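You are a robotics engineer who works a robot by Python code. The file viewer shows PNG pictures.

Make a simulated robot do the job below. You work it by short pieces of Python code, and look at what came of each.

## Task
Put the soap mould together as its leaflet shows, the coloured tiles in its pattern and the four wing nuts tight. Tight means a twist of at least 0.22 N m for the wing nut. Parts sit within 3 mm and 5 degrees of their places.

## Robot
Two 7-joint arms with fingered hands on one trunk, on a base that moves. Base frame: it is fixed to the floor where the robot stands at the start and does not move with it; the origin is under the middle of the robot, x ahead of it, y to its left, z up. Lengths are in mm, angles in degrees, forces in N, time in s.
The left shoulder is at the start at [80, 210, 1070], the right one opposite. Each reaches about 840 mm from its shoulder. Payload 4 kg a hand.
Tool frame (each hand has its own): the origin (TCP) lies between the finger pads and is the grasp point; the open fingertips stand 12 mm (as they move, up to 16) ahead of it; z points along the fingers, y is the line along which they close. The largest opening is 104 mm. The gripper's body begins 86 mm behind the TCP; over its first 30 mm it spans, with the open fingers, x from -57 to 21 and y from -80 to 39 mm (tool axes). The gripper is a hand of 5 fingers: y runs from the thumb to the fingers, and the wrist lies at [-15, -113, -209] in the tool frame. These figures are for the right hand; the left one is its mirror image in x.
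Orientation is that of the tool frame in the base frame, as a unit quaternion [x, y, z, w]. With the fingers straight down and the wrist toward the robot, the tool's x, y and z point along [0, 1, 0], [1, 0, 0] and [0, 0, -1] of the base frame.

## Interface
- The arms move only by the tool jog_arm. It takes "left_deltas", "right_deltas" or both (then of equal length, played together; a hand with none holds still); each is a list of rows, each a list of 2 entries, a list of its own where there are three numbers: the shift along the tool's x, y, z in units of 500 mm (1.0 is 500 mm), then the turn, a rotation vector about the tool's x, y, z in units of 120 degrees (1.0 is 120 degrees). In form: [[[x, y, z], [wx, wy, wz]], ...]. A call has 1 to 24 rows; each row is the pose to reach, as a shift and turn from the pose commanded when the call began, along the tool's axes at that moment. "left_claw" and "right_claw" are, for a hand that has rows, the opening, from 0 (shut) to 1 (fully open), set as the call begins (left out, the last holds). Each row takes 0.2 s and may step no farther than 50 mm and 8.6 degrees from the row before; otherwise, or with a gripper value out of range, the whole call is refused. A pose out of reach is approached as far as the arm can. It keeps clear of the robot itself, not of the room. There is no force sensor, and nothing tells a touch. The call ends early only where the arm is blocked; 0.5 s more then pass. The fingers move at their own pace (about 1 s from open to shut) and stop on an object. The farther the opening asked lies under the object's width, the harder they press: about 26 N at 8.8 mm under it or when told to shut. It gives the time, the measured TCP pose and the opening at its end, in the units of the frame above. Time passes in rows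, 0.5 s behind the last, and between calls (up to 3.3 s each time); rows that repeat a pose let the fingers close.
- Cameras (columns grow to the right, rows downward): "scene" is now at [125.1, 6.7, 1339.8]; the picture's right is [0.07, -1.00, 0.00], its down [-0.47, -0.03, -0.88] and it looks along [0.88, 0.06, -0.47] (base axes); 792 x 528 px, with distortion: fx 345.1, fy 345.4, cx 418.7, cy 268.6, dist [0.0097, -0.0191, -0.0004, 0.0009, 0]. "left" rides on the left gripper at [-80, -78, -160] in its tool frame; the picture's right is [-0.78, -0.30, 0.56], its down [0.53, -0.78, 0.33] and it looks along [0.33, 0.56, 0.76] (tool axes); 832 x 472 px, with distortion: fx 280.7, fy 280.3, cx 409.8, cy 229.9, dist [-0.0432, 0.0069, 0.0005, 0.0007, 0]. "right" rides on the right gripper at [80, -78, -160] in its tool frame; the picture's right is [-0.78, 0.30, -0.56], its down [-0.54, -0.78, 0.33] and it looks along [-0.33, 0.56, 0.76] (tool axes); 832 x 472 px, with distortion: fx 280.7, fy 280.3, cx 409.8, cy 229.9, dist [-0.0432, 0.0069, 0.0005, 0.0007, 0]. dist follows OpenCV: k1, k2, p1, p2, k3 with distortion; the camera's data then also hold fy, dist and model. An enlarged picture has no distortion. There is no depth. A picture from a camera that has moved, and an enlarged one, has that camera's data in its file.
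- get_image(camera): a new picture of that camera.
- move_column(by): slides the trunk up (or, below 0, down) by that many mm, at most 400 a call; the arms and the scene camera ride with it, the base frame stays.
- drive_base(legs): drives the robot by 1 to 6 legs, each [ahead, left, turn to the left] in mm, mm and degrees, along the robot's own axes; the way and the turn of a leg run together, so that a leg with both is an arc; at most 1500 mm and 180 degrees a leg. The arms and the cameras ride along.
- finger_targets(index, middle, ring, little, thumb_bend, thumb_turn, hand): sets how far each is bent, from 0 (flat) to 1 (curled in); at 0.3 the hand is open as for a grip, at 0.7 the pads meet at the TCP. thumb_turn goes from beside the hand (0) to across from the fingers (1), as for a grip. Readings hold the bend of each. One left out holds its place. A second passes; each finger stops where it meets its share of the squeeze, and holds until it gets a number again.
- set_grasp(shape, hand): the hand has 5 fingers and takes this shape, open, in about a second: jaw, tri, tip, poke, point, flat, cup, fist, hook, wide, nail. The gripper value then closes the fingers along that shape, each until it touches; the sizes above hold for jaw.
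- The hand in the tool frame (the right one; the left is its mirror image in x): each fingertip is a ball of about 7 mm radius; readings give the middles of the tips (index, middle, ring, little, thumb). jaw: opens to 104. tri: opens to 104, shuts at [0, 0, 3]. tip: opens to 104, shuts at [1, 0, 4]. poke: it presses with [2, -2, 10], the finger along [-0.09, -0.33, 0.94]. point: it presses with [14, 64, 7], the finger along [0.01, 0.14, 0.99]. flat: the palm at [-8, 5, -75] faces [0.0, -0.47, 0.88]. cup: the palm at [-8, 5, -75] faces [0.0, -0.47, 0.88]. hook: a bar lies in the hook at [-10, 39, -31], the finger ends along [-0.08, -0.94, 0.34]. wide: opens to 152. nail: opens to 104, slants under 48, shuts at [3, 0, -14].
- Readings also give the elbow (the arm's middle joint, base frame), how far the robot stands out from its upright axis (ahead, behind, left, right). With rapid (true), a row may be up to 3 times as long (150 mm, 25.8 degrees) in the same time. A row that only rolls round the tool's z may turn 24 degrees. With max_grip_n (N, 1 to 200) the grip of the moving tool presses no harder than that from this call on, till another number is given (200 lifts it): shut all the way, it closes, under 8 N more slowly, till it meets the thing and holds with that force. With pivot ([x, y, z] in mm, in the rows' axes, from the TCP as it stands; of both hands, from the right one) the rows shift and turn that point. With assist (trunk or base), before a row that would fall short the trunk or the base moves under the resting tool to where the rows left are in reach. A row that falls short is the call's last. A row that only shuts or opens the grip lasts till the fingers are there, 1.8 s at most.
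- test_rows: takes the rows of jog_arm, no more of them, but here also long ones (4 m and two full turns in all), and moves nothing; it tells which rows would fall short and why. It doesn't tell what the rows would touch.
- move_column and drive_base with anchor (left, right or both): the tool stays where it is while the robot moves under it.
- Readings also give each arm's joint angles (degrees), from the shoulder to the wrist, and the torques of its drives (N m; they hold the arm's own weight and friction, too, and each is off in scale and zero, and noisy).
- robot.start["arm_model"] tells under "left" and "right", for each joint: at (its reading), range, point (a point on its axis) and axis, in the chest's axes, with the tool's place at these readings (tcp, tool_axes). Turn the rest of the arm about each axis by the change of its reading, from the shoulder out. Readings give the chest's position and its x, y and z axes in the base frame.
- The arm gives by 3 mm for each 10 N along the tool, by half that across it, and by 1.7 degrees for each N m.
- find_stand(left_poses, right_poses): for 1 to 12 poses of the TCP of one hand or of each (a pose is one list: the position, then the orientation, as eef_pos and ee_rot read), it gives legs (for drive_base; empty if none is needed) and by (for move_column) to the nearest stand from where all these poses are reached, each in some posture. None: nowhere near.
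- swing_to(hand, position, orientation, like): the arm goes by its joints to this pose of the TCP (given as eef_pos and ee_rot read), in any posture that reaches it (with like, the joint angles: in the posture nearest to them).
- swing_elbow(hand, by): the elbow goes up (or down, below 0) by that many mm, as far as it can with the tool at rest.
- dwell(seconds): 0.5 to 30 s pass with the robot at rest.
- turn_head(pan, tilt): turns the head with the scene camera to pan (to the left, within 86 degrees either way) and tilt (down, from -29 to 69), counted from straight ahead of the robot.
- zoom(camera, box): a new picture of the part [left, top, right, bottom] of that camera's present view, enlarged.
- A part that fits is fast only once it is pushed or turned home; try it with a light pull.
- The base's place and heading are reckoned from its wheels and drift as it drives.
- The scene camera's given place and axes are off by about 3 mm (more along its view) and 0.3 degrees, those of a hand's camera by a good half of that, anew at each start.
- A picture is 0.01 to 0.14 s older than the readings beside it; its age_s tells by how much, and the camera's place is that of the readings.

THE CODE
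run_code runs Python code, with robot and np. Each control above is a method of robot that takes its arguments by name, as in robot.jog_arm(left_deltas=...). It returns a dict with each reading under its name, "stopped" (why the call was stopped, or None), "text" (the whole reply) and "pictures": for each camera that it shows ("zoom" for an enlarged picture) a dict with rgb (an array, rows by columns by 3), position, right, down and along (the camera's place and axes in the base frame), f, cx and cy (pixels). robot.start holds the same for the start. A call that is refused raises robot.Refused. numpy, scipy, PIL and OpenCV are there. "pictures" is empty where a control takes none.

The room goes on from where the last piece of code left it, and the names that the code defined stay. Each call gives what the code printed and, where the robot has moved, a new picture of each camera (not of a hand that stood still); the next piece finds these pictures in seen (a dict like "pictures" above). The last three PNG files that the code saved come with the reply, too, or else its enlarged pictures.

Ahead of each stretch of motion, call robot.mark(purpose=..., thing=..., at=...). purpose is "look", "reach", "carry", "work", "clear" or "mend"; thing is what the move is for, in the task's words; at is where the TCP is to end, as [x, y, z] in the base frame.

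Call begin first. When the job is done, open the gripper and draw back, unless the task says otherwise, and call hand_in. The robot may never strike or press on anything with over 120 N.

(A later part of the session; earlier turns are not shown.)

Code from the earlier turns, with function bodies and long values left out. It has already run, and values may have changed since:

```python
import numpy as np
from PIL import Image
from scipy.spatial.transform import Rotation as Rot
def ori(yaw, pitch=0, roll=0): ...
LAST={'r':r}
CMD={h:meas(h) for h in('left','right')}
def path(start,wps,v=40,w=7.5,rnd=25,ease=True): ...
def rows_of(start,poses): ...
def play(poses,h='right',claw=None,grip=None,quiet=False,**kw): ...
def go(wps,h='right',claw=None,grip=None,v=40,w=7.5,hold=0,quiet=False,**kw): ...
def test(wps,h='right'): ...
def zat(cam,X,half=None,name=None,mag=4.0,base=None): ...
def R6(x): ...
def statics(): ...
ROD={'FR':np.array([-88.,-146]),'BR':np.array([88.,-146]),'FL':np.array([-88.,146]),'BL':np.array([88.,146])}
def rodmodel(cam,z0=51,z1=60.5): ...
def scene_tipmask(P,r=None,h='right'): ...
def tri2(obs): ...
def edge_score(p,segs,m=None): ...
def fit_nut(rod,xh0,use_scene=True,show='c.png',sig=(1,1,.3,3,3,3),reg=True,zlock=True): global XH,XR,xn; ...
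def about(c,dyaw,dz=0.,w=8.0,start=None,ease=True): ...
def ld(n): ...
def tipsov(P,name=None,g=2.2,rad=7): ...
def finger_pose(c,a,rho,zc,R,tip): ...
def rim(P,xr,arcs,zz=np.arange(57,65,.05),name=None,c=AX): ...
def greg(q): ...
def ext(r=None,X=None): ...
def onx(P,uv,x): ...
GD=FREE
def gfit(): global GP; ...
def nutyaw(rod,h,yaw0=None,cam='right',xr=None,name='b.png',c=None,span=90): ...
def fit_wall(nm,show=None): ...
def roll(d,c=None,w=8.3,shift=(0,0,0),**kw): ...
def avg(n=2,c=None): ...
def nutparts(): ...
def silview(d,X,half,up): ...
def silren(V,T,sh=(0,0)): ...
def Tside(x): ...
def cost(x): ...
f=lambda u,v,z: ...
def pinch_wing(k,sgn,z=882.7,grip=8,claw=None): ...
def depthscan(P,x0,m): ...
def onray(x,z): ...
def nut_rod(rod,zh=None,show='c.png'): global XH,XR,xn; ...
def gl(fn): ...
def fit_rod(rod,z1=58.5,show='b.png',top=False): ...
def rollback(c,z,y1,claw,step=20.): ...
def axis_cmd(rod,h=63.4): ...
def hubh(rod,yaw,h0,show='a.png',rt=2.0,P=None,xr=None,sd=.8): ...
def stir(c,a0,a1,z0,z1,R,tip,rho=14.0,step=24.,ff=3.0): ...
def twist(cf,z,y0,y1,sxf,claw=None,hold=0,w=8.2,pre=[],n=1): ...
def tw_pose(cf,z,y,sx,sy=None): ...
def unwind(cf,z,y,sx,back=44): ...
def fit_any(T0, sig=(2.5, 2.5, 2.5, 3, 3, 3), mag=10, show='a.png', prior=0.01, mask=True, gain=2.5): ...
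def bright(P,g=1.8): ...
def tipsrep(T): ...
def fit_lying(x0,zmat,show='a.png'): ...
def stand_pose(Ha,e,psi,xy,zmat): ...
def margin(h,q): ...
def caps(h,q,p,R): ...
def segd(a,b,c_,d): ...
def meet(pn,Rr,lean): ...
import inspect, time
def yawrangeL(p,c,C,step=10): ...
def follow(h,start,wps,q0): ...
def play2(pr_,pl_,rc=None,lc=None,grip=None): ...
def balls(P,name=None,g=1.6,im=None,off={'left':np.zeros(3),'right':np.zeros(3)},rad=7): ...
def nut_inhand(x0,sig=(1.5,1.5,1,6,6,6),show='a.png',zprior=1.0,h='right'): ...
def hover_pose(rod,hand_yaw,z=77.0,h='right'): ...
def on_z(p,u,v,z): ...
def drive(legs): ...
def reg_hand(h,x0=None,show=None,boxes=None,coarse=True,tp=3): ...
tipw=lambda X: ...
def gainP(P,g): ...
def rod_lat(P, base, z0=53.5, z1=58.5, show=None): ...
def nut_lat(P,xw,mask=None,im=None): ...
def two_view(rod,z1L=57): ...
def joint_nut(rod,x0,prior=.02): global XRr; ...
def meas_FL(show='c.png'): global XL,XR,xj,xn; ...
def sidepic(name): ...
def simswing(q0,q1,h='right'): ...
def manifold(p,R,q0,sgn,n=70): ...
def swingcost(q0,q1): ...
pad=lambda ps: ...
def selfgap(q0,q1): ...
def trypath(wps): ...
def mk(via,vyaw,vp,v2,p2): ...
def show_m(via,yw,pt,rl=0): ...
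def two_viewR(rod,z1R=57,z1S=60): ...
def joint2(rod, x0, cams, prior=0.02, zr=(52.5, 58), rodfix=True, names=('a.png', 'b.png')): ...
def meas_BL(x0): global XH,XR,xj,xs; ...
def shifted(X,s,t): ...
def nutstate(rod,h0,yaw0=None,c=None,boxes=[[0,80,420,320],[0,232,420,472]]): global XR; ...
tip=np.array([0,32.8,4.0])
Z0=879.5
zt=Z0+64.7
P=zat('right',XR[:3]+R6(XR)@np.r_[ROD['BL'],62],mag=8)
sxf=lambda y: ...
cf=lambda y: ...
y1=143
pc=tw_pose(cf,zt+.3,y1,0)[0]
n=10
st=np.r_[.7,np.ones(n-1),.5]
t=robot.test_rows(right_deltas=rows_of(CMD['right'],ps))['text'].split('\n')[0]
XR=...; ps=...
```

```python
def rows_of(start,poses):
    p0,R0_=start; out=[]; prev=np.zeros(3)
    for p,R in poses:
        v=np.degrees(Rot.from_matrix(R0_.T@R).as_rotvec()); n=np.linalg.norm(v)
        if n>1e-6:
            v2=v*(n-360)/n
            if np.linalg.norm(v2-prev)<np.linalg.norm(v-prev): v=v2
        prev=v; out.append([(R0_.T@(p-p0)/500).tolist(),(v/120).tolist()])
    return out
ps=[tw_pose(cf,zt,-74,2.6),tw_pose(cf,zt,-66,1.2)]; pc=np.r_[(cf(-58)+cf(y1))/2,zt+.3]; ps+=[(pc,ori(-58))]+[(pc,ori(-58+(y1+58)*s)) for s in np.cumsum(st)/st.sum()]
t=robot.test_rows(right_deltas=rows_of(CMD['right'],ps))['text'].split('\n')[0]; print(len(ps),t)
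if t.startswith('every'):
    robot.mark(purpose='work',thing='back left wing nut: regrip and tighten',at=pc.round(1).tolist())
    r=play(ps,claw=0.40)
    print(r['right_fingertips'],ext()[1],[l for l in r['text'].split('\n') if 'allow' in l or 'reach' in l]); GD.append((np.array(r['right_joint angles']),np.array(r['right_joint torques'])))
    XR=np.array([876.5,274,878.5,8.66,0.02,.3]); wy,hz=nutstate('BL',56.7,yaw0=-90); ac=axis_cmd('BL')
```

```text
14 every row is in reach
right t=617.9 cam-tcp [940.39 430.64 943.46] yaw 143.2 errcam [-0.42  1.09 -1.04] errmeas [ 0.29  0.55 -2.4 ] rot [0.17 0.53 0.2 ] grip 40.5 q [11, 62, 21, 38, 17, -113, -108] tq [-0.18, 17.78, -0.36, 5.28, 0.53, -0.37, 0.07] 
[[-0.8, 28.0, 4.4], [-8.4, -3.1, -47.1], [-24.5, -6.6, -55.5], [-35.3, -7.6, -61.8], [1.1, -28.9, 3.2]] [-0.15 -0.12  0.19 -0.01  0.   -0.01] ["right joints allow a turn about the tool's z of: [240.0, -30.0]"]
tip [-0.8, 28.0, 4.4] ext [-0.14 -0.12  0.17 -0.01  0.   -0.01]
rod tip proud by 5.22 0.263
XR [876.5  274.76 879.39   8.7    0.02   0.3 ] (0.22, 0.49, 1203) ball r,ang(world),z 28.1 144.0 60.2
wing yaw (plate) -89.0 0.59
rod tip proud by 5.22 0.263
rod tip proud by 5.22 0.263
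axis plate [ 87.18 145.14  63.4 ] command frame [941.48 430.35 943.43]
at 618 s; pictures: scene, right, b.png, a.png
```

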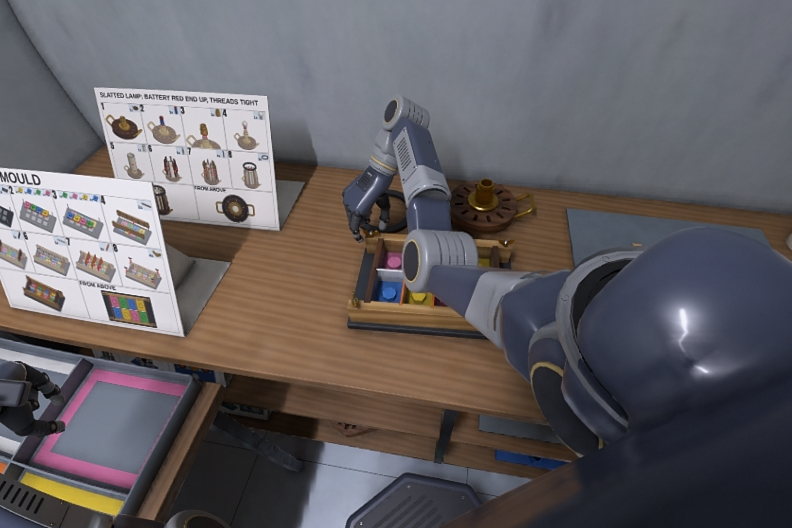

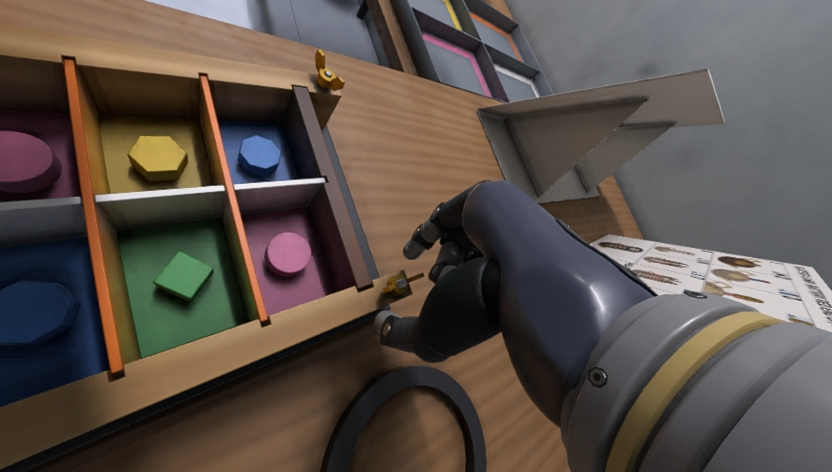

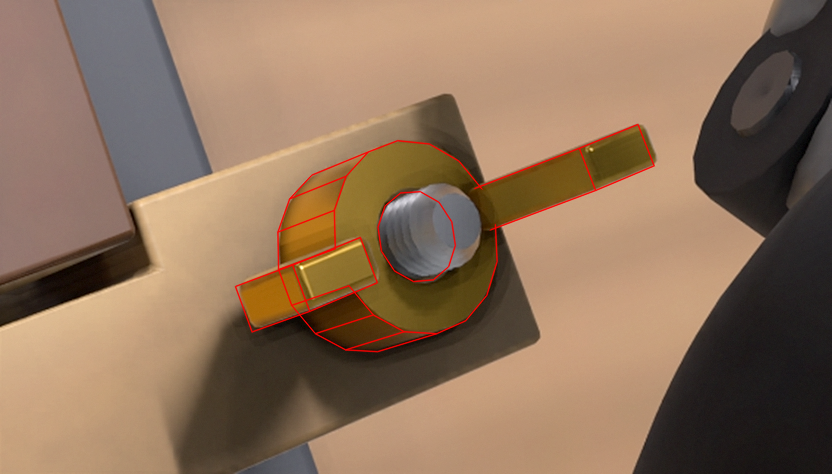

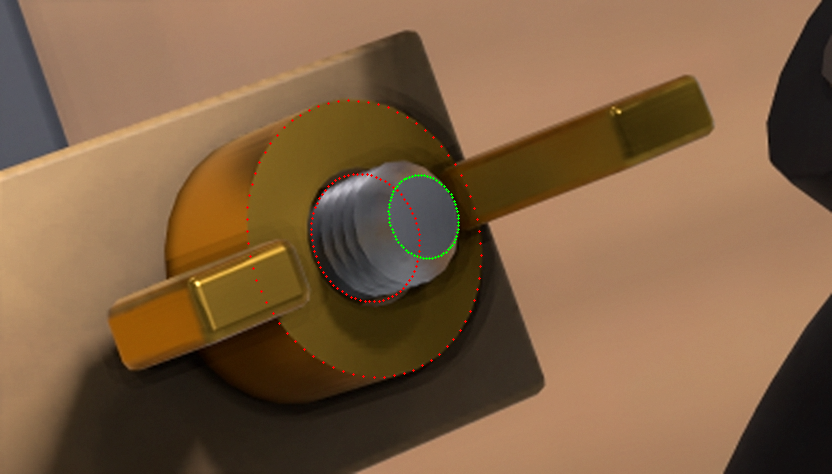

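```python
cf=lambda y:np.array([np.interp(y,[-52,68,143],[940.2,941.8,941.3]),np.interp(y,[-52,68,143],[429.5,428.9,430.3])])
sxf=lambda y:np.interp(y,[10,35,65,100,138],[6.5,5.8,4.2,3.2,0]); SY=1.2; zt=Z0+64.4
W=twist(cf,zt,143,62,sxf,claw=0.145,hold=1,w=8.2,n=1)
P=zat('right',XR[:3]+R6(XR)@np.r_[ROD['BL'],62],mag=8); tipsov(P,'c.png',g=1.8)
wy,hz=nutstate('BL',56.6,yaw0=55); ac=axis_cmd('BL')
```

```text
right t=620.6 cam-tcp [936.71 437.85 944.37] yaw 63.2 errcam [-1.72  5.82  0.47] errmeas [-2.93  5.86  1.2 ] rot [0.05 0.09 1.24] grip 11.3 q [-11, 38, 35, 86, 1, -87, -38] tq [2.34, 10.6, 0.45, 5.84, -1.14, 0.55, 0.28] 
[2.4, 0.6, -0.3] [-14.8, -4.7, -3.3]
Tz [-0.52 -0.45] mean -0.485 F tool [-3.7 -4.1  1.4] J7 [0.28, 0.25]
tip [2.4, 0.6, -0.3] ext [ 0.92 -5.72 -1.02  0.01  0.01 -0.47]
rod tip proud by 5.46 0.185
XR [877.94 272.71 878.95   8.81   0.02   0.3 ] (0.09, 0.38, 457) ball r,ang(world),z 12.1 128.0 66.1
wing yaw (plate) 80.0 0.11
rod tip proud by 5.34 0.187
rod tip proud by 5.34 0.187
axis plate [ 87.32 145.75  63.4 ] command frame [943.93 424.3  941.45]
at 621 s; pictures: scene, right, c.png, b.png, a.png
```

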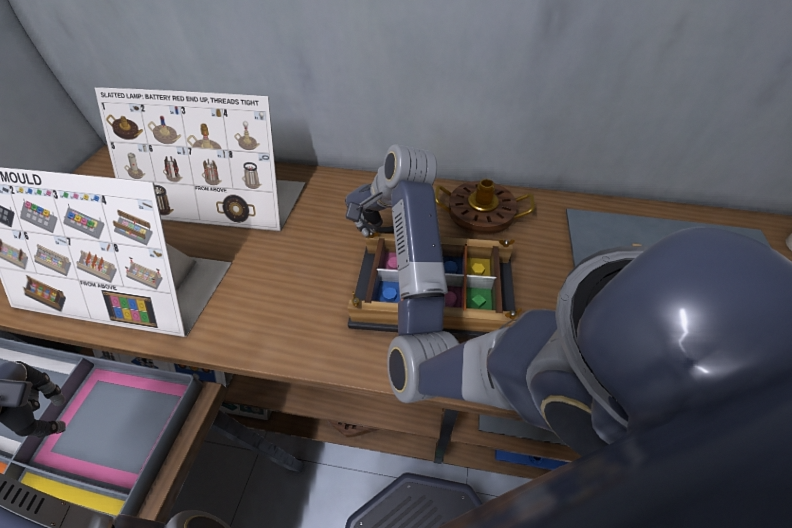

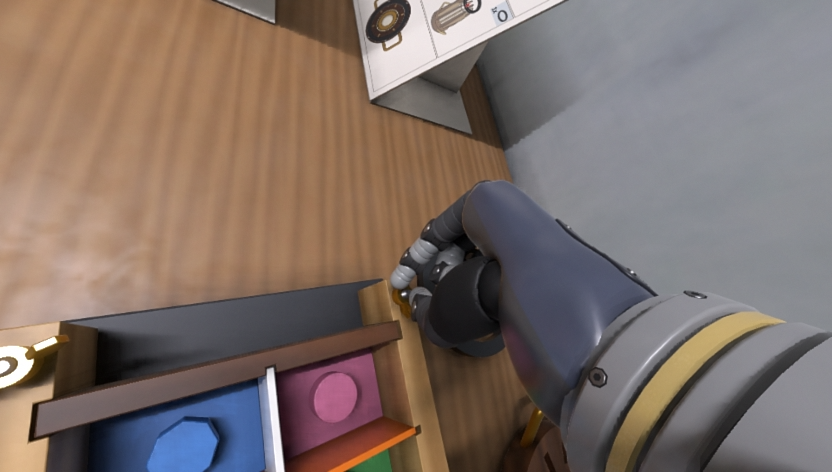

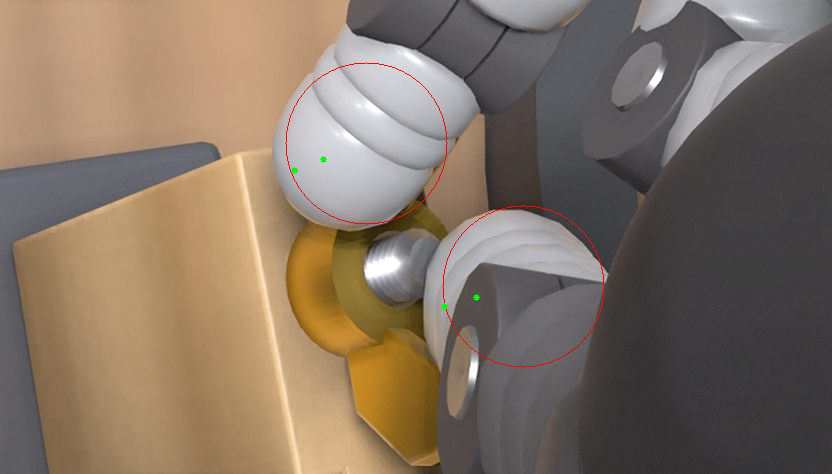

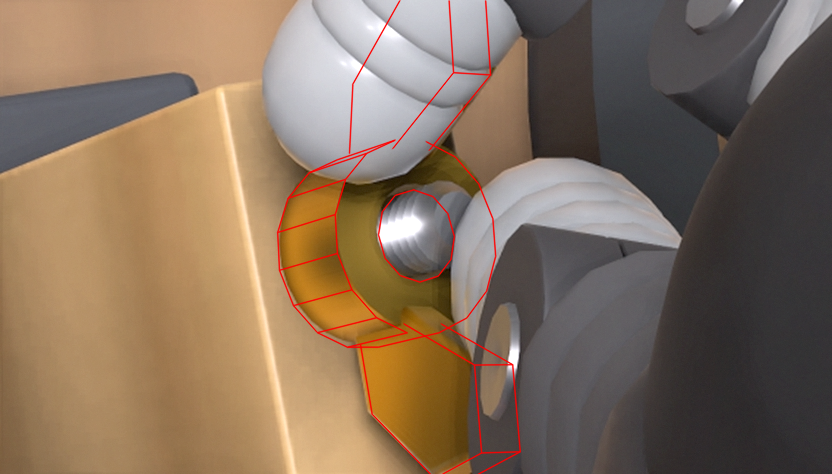

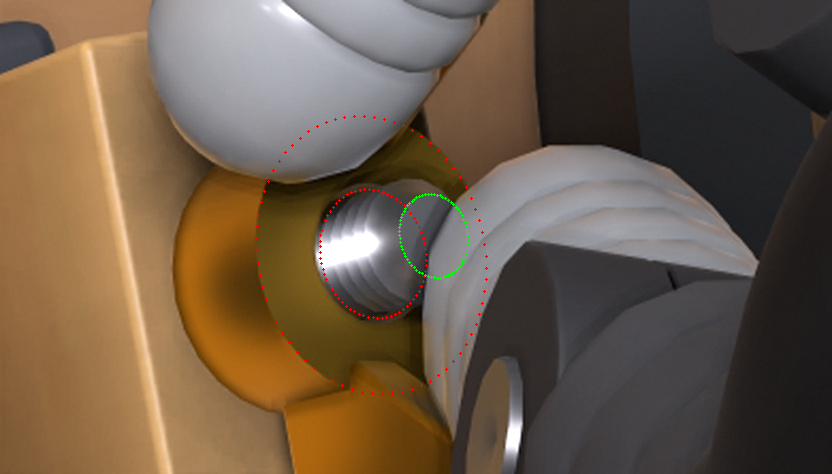

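```python
ps=unwind(cf,zt,62,4.4,back=42)
robot.mark(purpose='clear',thing='back left wing nut',at=(ps[-1][0]+[0,0,20]).round(1).tolist())
r=play(ps[:4]); print(r['right_fingertips'],ext()[1])
p,R=ps[-1]; ps2=ps[4:]+[(p+[0,0,6],R),(p+[-6,-1,18],R)]
r=play(ps2,claw=0.5); print(r['right_fingertips'],ext()[1])
wy,hz=nutstate('BL',56.6,yaw0=80); WBL=wy
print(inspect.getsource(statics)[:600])
```

```text
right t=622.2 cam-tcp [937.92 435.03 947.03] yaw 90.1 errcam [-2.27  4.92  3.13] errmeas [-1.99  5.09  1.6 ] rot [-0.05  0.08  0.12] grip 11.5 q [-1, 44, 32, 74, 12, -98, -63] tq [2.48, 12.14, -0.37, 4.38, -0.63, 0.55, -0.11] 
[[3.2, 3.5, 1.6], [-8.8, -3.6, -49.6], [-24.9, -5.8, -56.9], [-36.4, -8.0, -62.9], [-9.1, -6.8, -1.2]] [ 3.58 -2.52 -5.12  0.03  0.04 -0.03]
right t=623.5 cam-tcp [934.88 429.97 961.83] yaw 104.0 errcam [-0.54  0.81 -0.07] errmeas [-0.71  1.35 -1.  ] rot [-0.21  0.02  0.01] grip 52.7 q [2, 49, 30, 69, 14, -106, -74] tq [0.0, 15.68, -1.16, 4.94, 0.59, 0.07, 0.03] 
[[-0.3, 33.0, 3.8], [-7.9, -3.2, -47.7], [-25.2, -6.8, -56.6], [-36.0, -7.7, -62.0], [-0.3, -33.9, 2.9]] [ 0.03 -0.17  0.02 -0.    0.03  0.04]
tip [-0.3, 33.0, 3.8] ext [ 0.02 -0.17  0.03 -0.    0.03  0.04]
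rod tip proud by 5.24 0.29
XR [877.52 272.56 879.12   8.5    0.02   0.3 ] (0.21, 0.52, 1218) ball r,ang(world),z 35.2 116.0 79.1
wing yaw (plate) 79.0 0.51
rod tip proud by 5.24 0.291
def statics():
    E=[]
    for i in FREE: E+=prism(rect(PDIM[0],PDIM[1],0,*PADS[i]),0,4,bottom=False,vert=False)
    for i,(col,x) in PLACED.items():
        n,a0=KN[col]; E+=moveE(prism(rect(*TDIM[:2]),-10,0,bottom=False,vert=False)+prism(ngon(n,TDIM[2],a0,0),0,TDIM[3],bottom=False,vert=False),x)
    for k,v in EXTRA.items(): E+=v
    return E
at 623 s; pictures: scene, right, b.png, a.png
```

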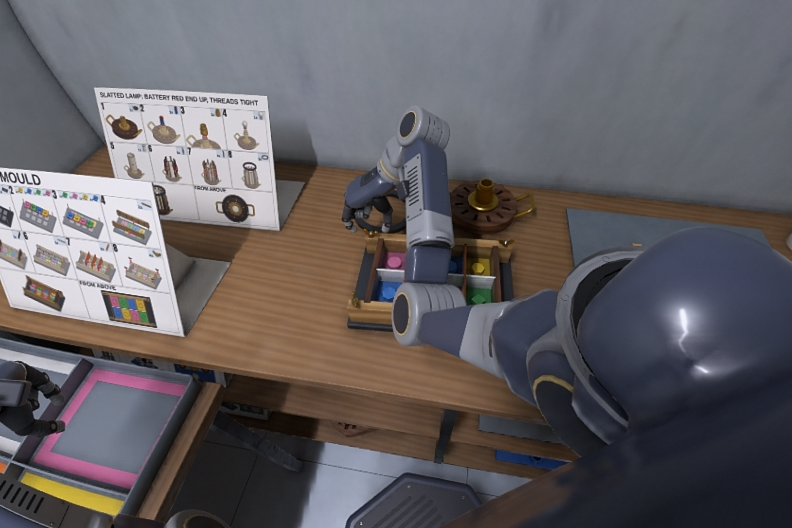

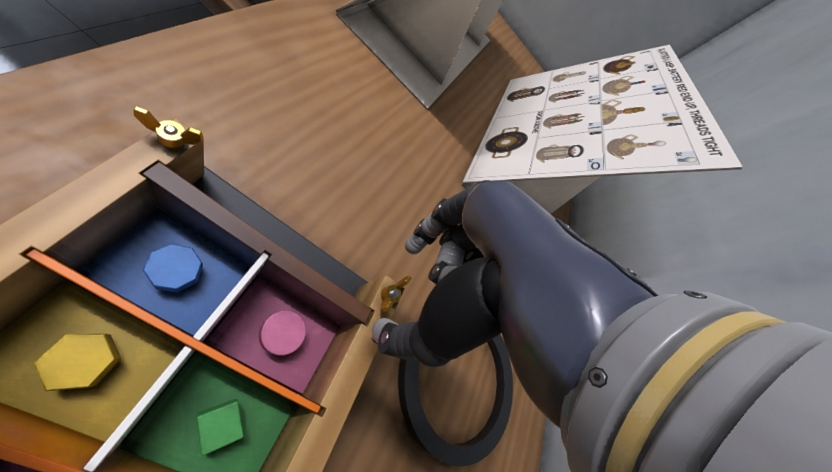

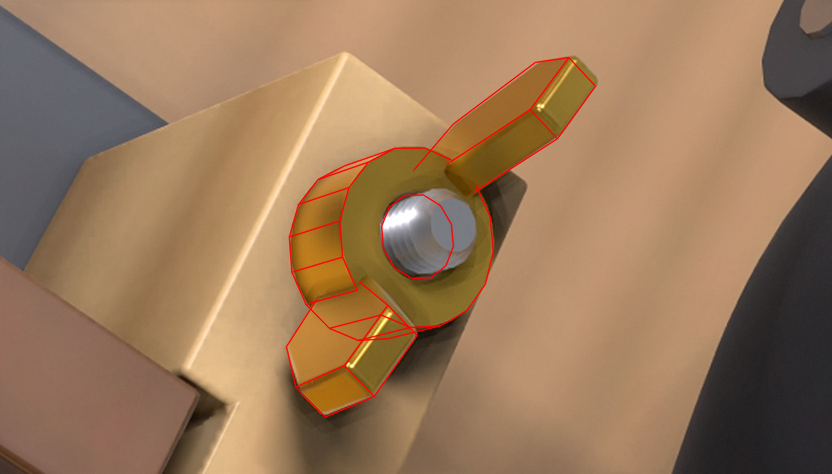

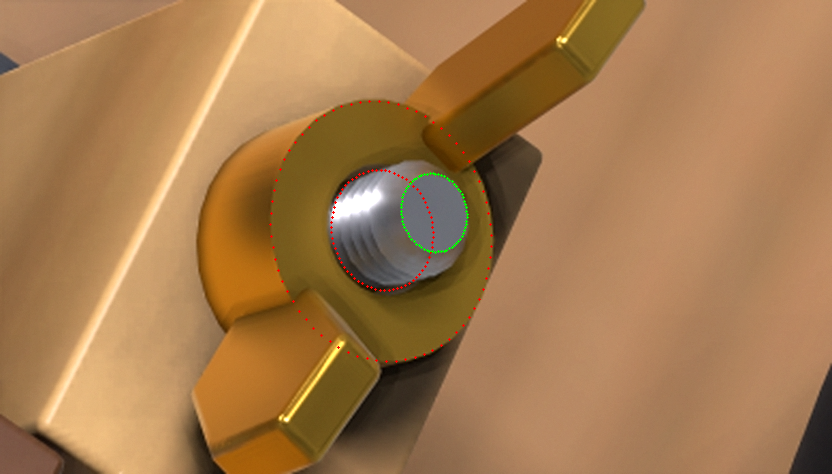

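```python
CF=np.array([769.6,402.8]); ys=104; Rs=ori(ys); Z0=879.3
wps=[(np.r_[CF+[25,4],Z0+76],Rs),(np.r_[CF,Z0+70.5],Rs,14)]; test(wps)
robot.mark(purpose='reach',thing='front left wing nut',at=np.r_[CF,Z0+70.5].round(1).tolist())
r=go(wps); print(r['right_fingertips'],ext()[1],r['right_elbow'],[l for l in r['text'].split('\n') if 'allow' in l or 'reach' in l]); GD.append((np.array(r['right_joint angles']),np.array(r['right_joint torques'])))
```

```text
every row is in reach
right fingertips at the last pose, as now bent (base frame): [[762.0, 436.0, 944.0], [778.0, 403.0, 996.0], [796.0, 403.0, 1004.0], [807.0, 405.0, 1010.0], [778.0, 371.0, 945.0]]
right t=625.7 cam-tcp [770.1  403.79 947.55] yaw 104.0 errcam [ 0.5   0.99 -2.25] errmeas [-0.4  0.5 -1.8] rot [-0.18 -0.04  0.04] grip 52.7 q [-21, 24, 35, 106, 22, -110, -58] tq [0.04, 9.28, -0.59, 4.6, 0.55, 0.3, -0.01] 
[[-0.3, 33.0, 3.8], [-7.9, -3.2, -47.7], [-25.2, -6.8, -56.6], [-36.0, -7.7, -62.0], [-0.3, -33.9, 2.9]] [ 0.23  0.07 -0.83  0.01  0.03  0.07] [599.8, 189.5, 974.8] ["right joints allow a turn about the tool's z of: [250.0, -10.0]"]
at 626 s; pictures: scene, right
```

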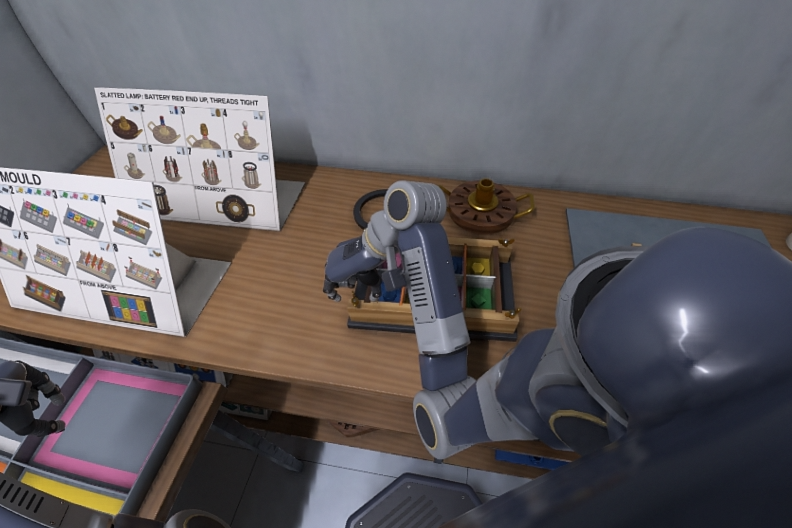

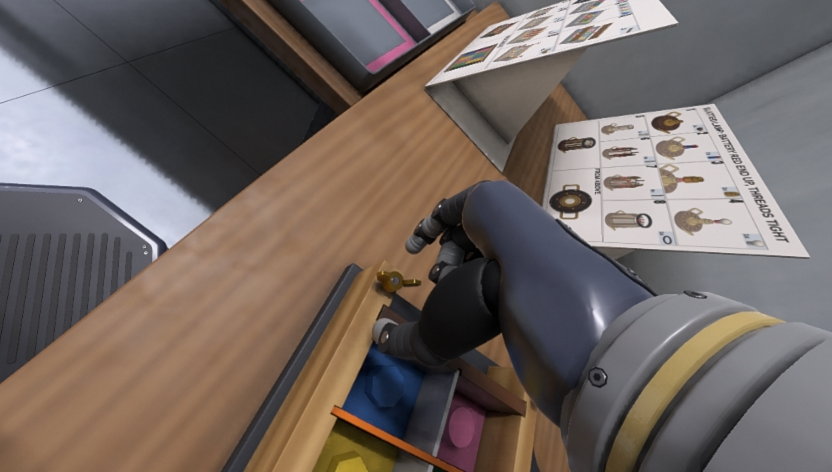

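```python
BXF=[[200,232,620,472],[240,200,560,382]]
XR,e=reg_hand('right',[878,273,878,8.6,0,0],boxes=BXF,tp=999,show='c.png'); print(XR,e)
wy,hz=nutstate('FL',60.6,yaw0=23,boxes=BXF); ac=axis_cmd('FL')
```

```text
[876.79 273.64 877.4    8.71   0.     0.  ] (0.09, 0.4, 505)
tip [-0.3, 33.0, 3.8] ext [ 0.23  0.11 -0.72  0.01  0.03  0.08]
rod tip proud by 1.42 0.312
XR [876.79 273.63 877.4    8.71  -0.     0.  ] (0.1, 0.4, 508) ball r,ang(world),z 32.0 100.0 66.3
wing yaw (plate) 21.0 0.5
rod tip proud by 1.42 0.311
rod tip proud by 1.42 0.312
axis plate [-88.07 145.69  63.4 ] command frame [767.18 403.33 943.04]
at 626 s; pictures: c.png, b.png, a.png
```

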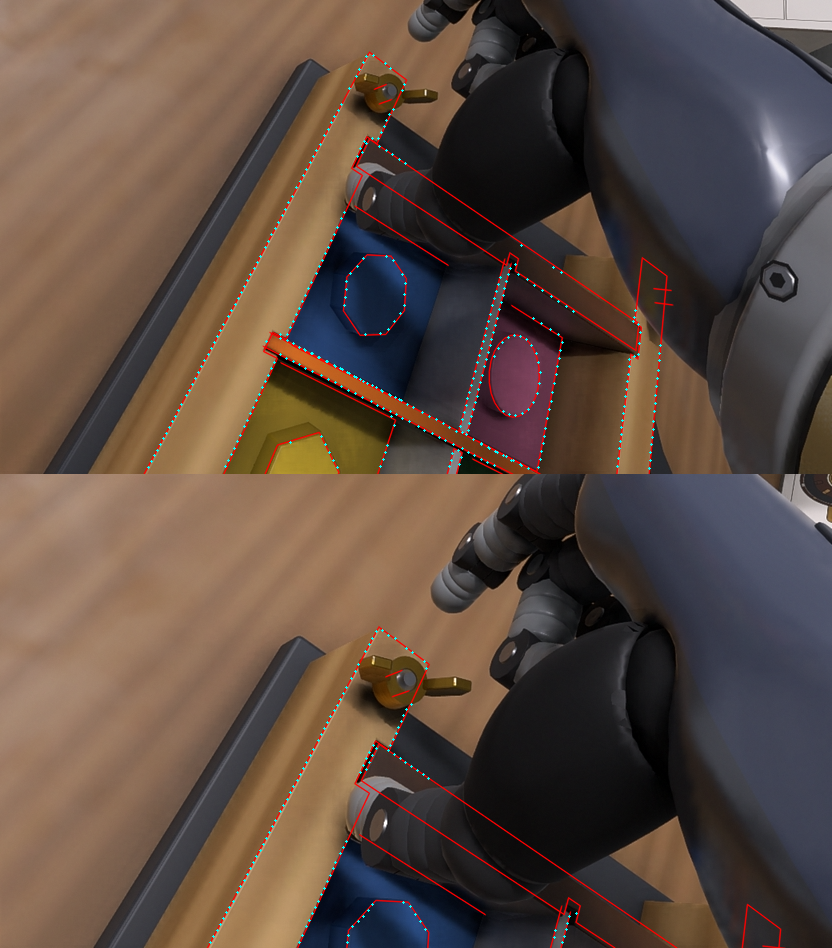

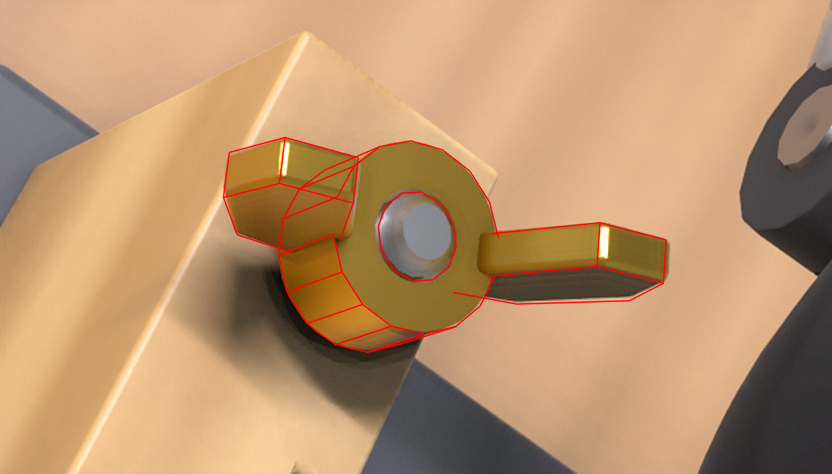

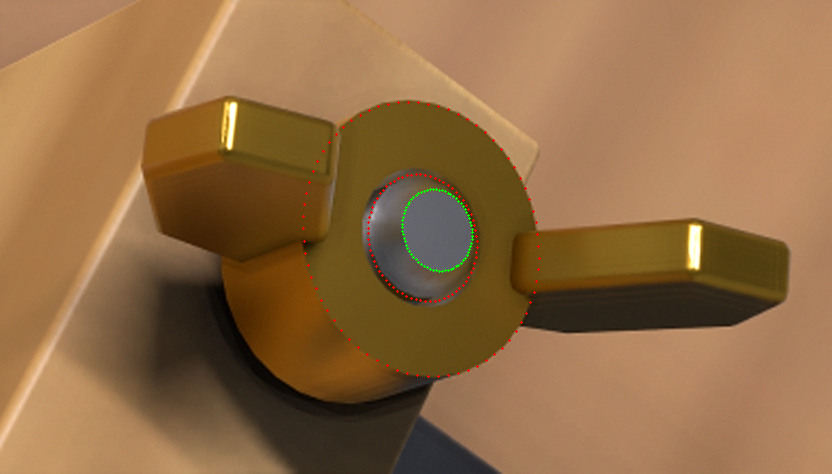

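```python
CF=np.array([767.7,403.2]); Z0=879.3; ys=90; Rs=ori(ys); a0=ys+2; AF=a0-465
ps=[finger_pose(CF,a0+6,27,Z0+65.5,ori(97),tip),finger_pose(CF,a0+2,19,Z0+64.2,Rs,tip),finger_pose(CF,a0,14.6,Z0+64,Rs,tip)]+stir(CF,a0,AF,Z0+64,Z0+63.4,Rs,tip,rho=13.6); print(len(ps))
t=robot.test_rows(right_deltas=rows_of(CMD['right'],ps[:24]))['text'].split('\n')[0]; print(t)
if t.startswith('every'):
    robot.mark(purpose='work',thing='front left wing nut: spin it down',at=ps[-1][0].round(1).tolist())
    r=play(ps); ew=(AF-33-8.6+90)%180-90; wy,hz=nutstate('FL',59.3,yaw0=ew,boxes=BXF); ac=axis_cmd('FL'); print('expected wing',ew,'finger',AF%360,[l for l in r['text'].split('\n') if 'allow' in l or 'reach' in l])
```

```text
24
every row is in reach
right t=631.0 cam-tcp [781.76 367.13 944.59] yaw 90.2 errcam [ 0.81  2.16 -2.11] errmeas [ 0.25  1.52 -1.6 ] rot [0.11 0.11 0.23] grip 52.8 q [-20, 16, 38, 114, 22, -106, -49] tq [-0.08, 6.38, -0.15, 5.14, 0.26, -0.03, 0.05] 
tip [-1.0, 33.3, 4.1] ext [-0.84 -2.58  0.09  0.01 -0.01 -0.03]
rod tip proud by 2.8 0.338
XR [876.77 273.67 876.91   8.75   0.     0.  ] (0.1, 0.47, 646) ball r,ang(world),z 15.0 -20.0 63.6
wing yaw (plate) -59.60000000000002 0.27
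rod tip proud by 2.82 0.338
rod tip proud by 2.82 0.338
axis plate [-87.19 146.62  63.4 ] command frame [767.94 403.89 941.46]
expected wing -54.60000000000002 finger 347 ["right joints allow a turn about the tool's z of: [250.0, -20.0]"]
at 632 s; pictures: scene, right, b.png, a.png
```

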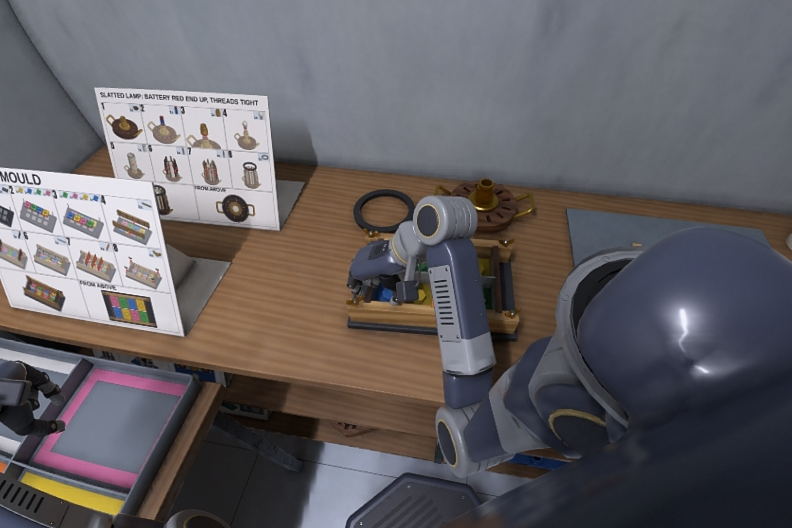

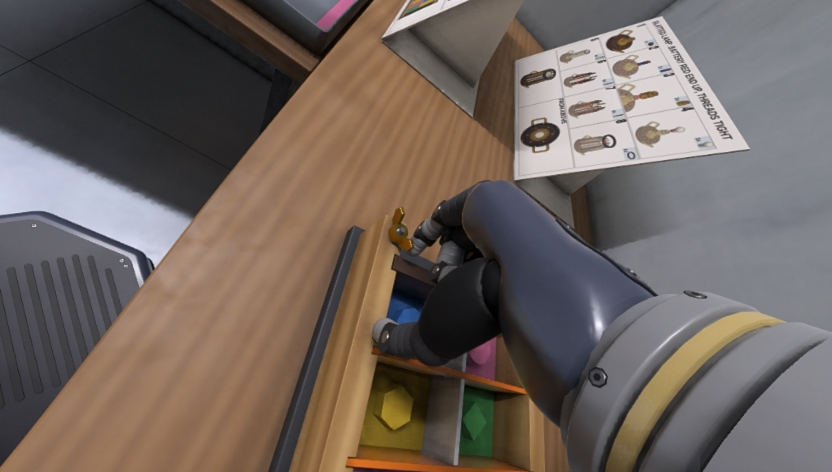

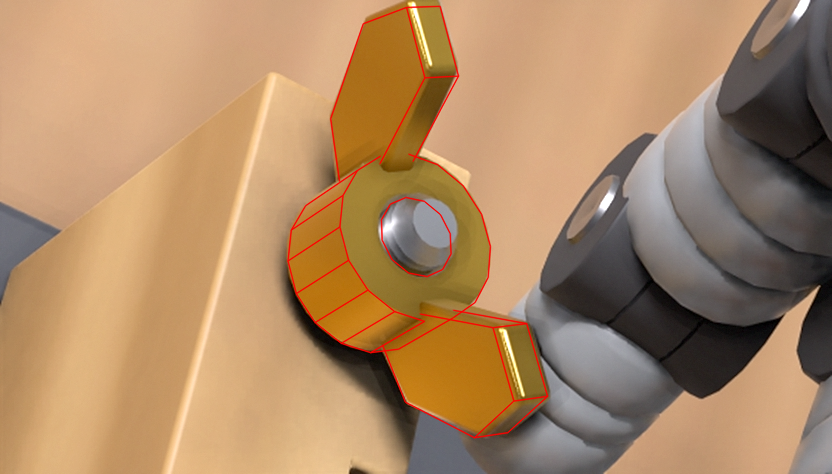

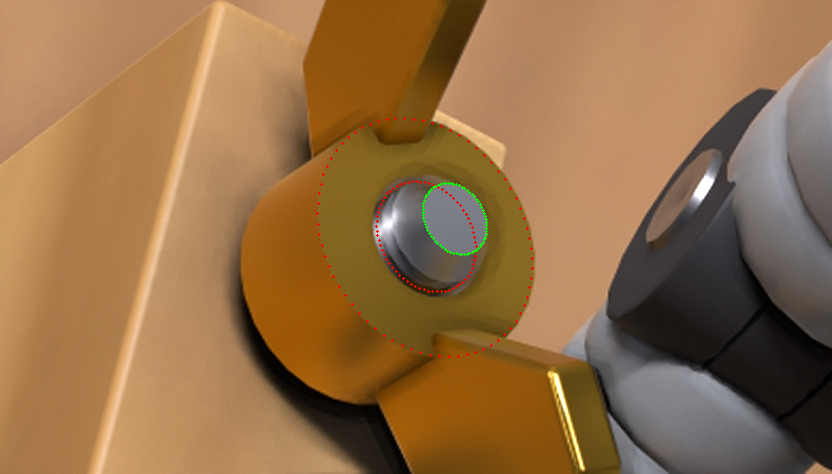

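```python
CF=np.array([768.1,403.6]); Z0=878.9; A0=AF; AF=A0-545
ps=stir(CF,A0,AF,Z0+63.4,Z0+62.5,Rs,tip,rho=13.6); print(len(ps))
r=play(ps); ew=(AF-38-8.6+90)%180-90; wy,hz=nutstate('FL',57.7,yaw0=ew,boxes=BXF); ac=axis_cmd('FL'); print('expected wing',ew,'finger',AF%360,[l for l in r['text'].split('\n') if 'allow' in l or 'reach' in l])
```

```text
24
right t=636.8 cam-tcp [754.45 378.25 943.8 ] yaw 90.5 errcam [-0.71  1.06 -1.6 ] errmeas [-1.47 -1.   -3.  ] rot [0.14 0.14 0.48] grip 53.6 q [-26, 13, 37, 117, 22, -103, -44] tq [-0.23, 8.27, -0.66, 5.07, 0.44, 1.06, 0.01] 
tip [1.5, 34.8, 3.9] ext [ 1.42  2.39 -0.16 -0.02 -0.    0.07]
rod tip proud by 4.32 0.346
XR [876.53 274.68 879.22   8.7    0.     0.  ] (0.07, 0.35, 445) ball r,ang(world),z 17.0 151.0 60.8
wing yaw (plate) -70.60000000000002 0.21
rod tip proud by 4.34 0.346
rod tip proud by 4.34 0.346
axis plate [-88.13 145.1   63.4 ] command frame [768.18 403.73 944.22]
expected wing -64.60000000000002 finger 162 ["right joints allow a turn about the tool's z of: [250.0, -30.0]"]
at 637 s; pictures: scene, right, b.png, a.png
```

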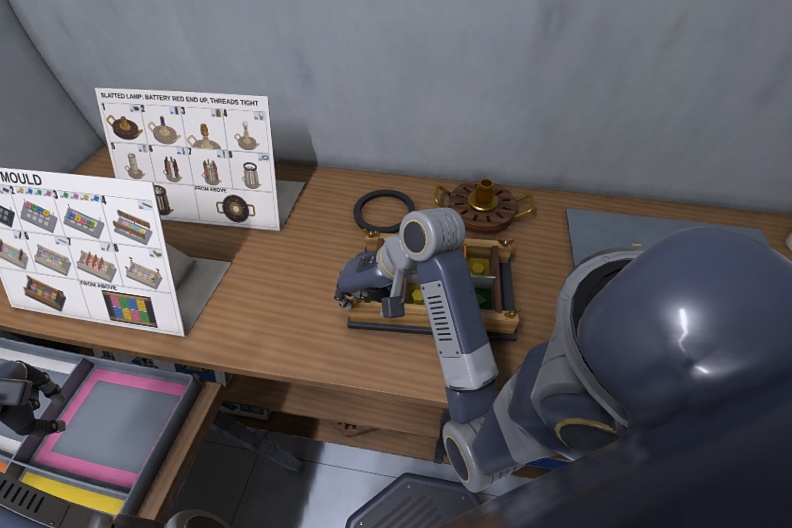

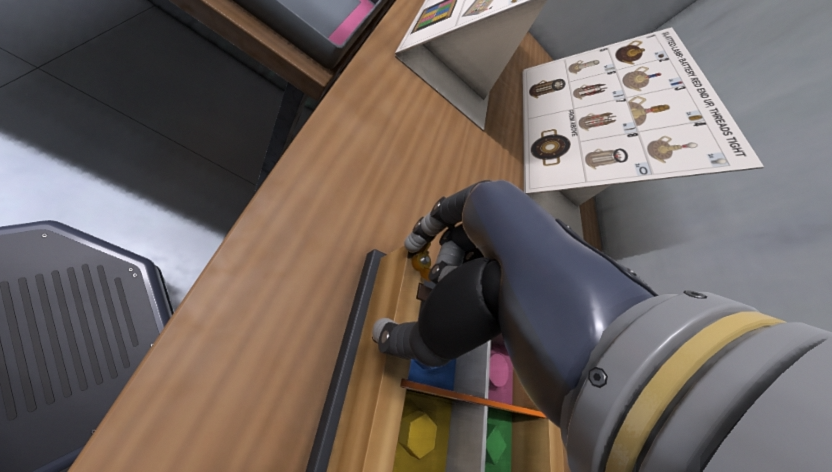

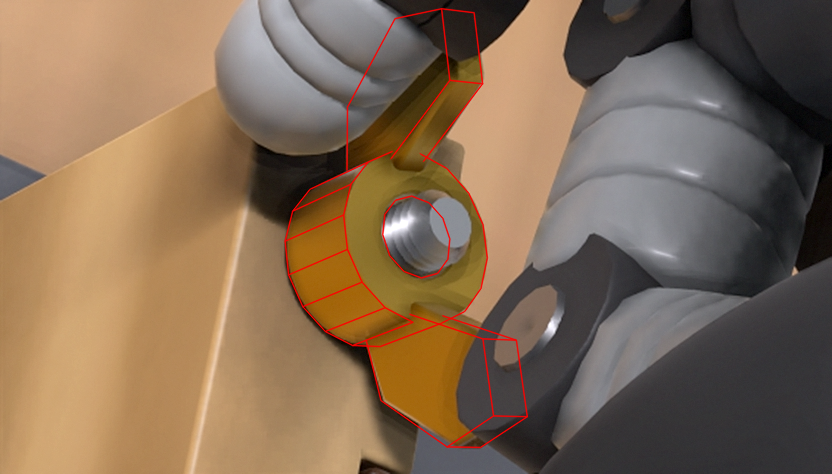

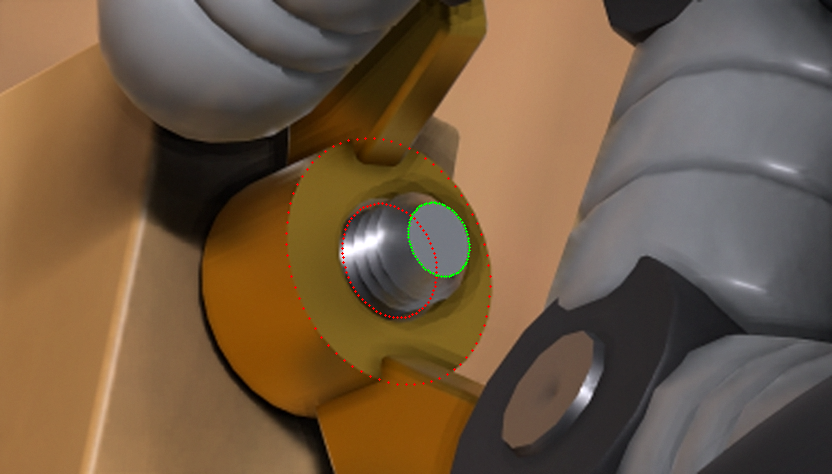

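```python
Z0=879.3; A0=AF; AF=A0-297; SY=0.6; zt=Z0+64.8; cf=lambda y:np.array([768.0,403.6])
ps=stir(CF,A0,AF,Z0+62.4,Z0+62.0,Rs,tip,rho=13.5); p0,R0c=ps[-1]; pA=tw_pose(cf,zt+.3,53,0)
ps+=[(p0+[3,-3,4],R0c),(p0+[3,-1,13],R0c)]+path((p0+[3,-1,13],R0c),[(np.r_[pA[0][:2]*.9+p0[:2]*.1,p0[2]+14],ori(60)),(pA[0],pA[1],8)],v=16,w=8,ease=False); print(len(ps))
t=robot.test_rows(right_deltas=rows_of(CMD['right'],ps[:24]))['text'].split('\n')[0]; print(t)
if t.startswith('every'):
    r=play(ps); print(r['right_fingertips'],ext()[1],[l for l in r['text'].split('\n') if 'allow' in l or 'reach' in l]); GD.append((np.array(r['right_joint angles']),np.array(r['right_joint torques'])))
    wy,hz=nutstate('FL',57.0,yaw0=0,boxes=BXF); ac=axis_cmd('FL')
```

```text
22
every row is in reach
right t=641.7 cam-tcp [768.65 404.44 943.29] yaw 53.3 errcam [ 0.29  0.36 -1.11] errmeas [ 0.54  0.72 -1.7 ] rot [0.06 0.22 0.27] grip 53.0 q [-36, 11, 30, 118, -6, -90, -2] tq [-0.31, 6.54, -0.73, 5.35, -0.1, 0.75, 0.01] 
[[-0.5, 33.2, 4.8], [-7.9, -3.2, -47.7], [-25.2, -6.8, -56.6], [-36.0, -7.7, -62.0], [-0.3, -33.9, 2.9]] [-0.04  0.2  -0.16 -0.01 -0.02  0.04] ["right joints allow a turn about the tool's z of: [200.0, -220.0]"]
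tip [-0.5, 33.2, 4.8] ext [-0.03  0.2  -0.13 -0.01 -0.02  0.04]
rod tip proud by 5.2 0.297
XR [876.64 272.89 877.94   8.7    0.    -0.  ] (0.09, 0.29, 418) ball r,ang(world),z 34.6 52.0 60.5
wing yaw (plate) 16.0 0.51
rod tip proud by 5.2 0.296
rod tip proud by 5.2 0.297
axis plate [-88.   145.61  63.4 ] command frame [767.33 403.15 942.45]
at 642 s; pictures: scene, right, b.png, a.png
```

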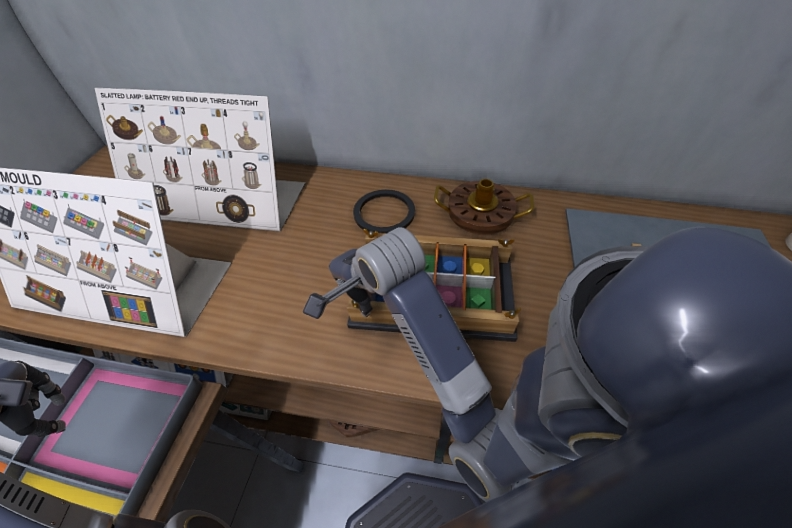

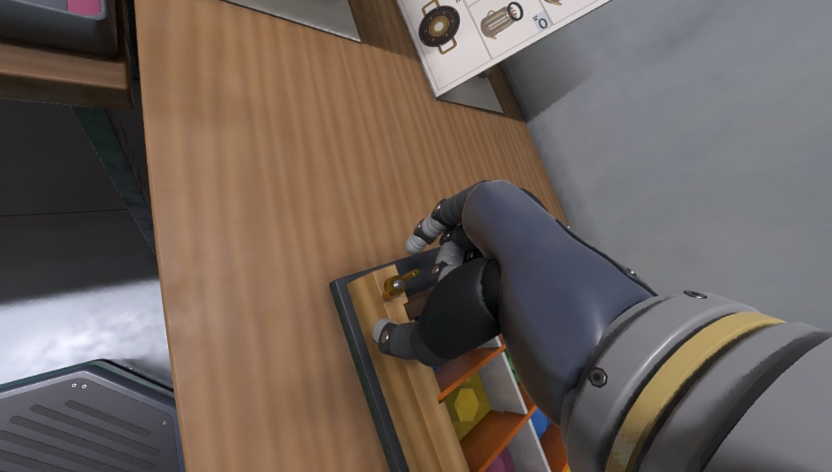

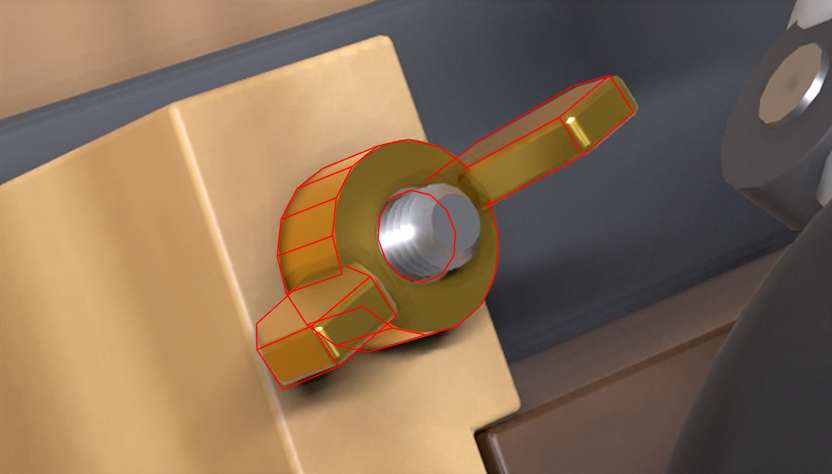

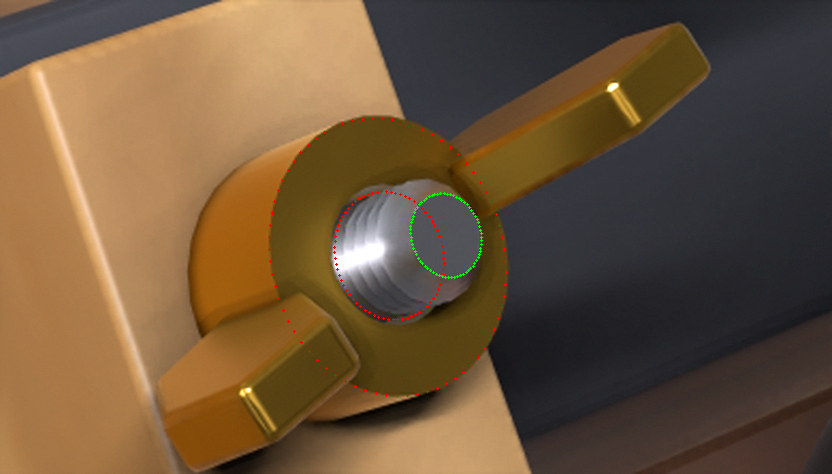

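```python
Z0=879.1; zt=Z0+64.6; cf=lambda y:np.array([np.interp(y,[-120,-50,53],[767.0,766.8,767.5]),np.interp(y,[-120,-50,53],[403.0,403.2,403.3])])
sxf=lambda y:np.interp(y,[-130,-100,-60,-38,25],[5.2,4.0,3.0,2.3,0])
robot.mark(purpose='work',thing='front left wing nut: tighten',at=tw_pose(cf,zt,-60,3)[0].round(1).tolist())
W=twist(cf,zt,66,-60,sxf,claw=0.16,pre=[tw_pose(cf,zt,60,0),tw_pose(cf,zt,66,0)],w=8.2,n=0)
P=zat('right',XR[:3]+R6(XR)@np.r_[ROD['FL'],62],mag=8); tipsov(P,'c.png',g=1.8); Image.fromarray(robot.get_image(camera='right')['pictures']['right']['rgb'])
wy,hz=nutstate('FL',56.7,yaw0=-80,boxes=[[100,140,520,380],[200,100,620,340]]); ac=axis_cmd('FL'); print([l for l in LAST['r']['text'].split('\n') if 'allow' in l or 'reach' in l])
```

```text
right t=645.9 cam-tcp [770.02 406.07 942.77] yaw -59.6 errcam [ 0.29  1.92 -0.93] errmeas [-1.13  1.75 -0.8 ] rot [0.18 0.04 0.38] grip 17.0 q [-56, 48, 54, 79, -78, -115, 94] tq [0.39, 11.7, -3.22, 4.09, -0.79, -0.14, 0.18] 
[1.2, 13.6, 3.5] [-6.9, -15.8, 1.9]
Tz [-0.16] mean -0.16 F tool [0.3 0.2 0.6] J7 [0.18]
tip [1.2, 13.6, 3.5] ext [ 0.39 -0.03 -0.58  0.    0.   -0.16]
rod tip proud by 5.36 0.323
XR [876.58 272.39 877.48   8.54   0.    -0.  ] (0.29, 0.32, 752) ball r,ang(world),z 14.2 -37.0 61.8
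wing yaw (plate) -79.0 0.17
rod tip proud by 5.3 0.324
rod tip proud by 5.36 0.324
axis plate [-89.25 146.04  63.4 ] command frame [766.33 401.63 941.8 ]
["right joints allow a turn about the tool's z of: [90.0, -170.0]"]
at 646 s; pictures: scene, right, c.png, b.png, a.png
```

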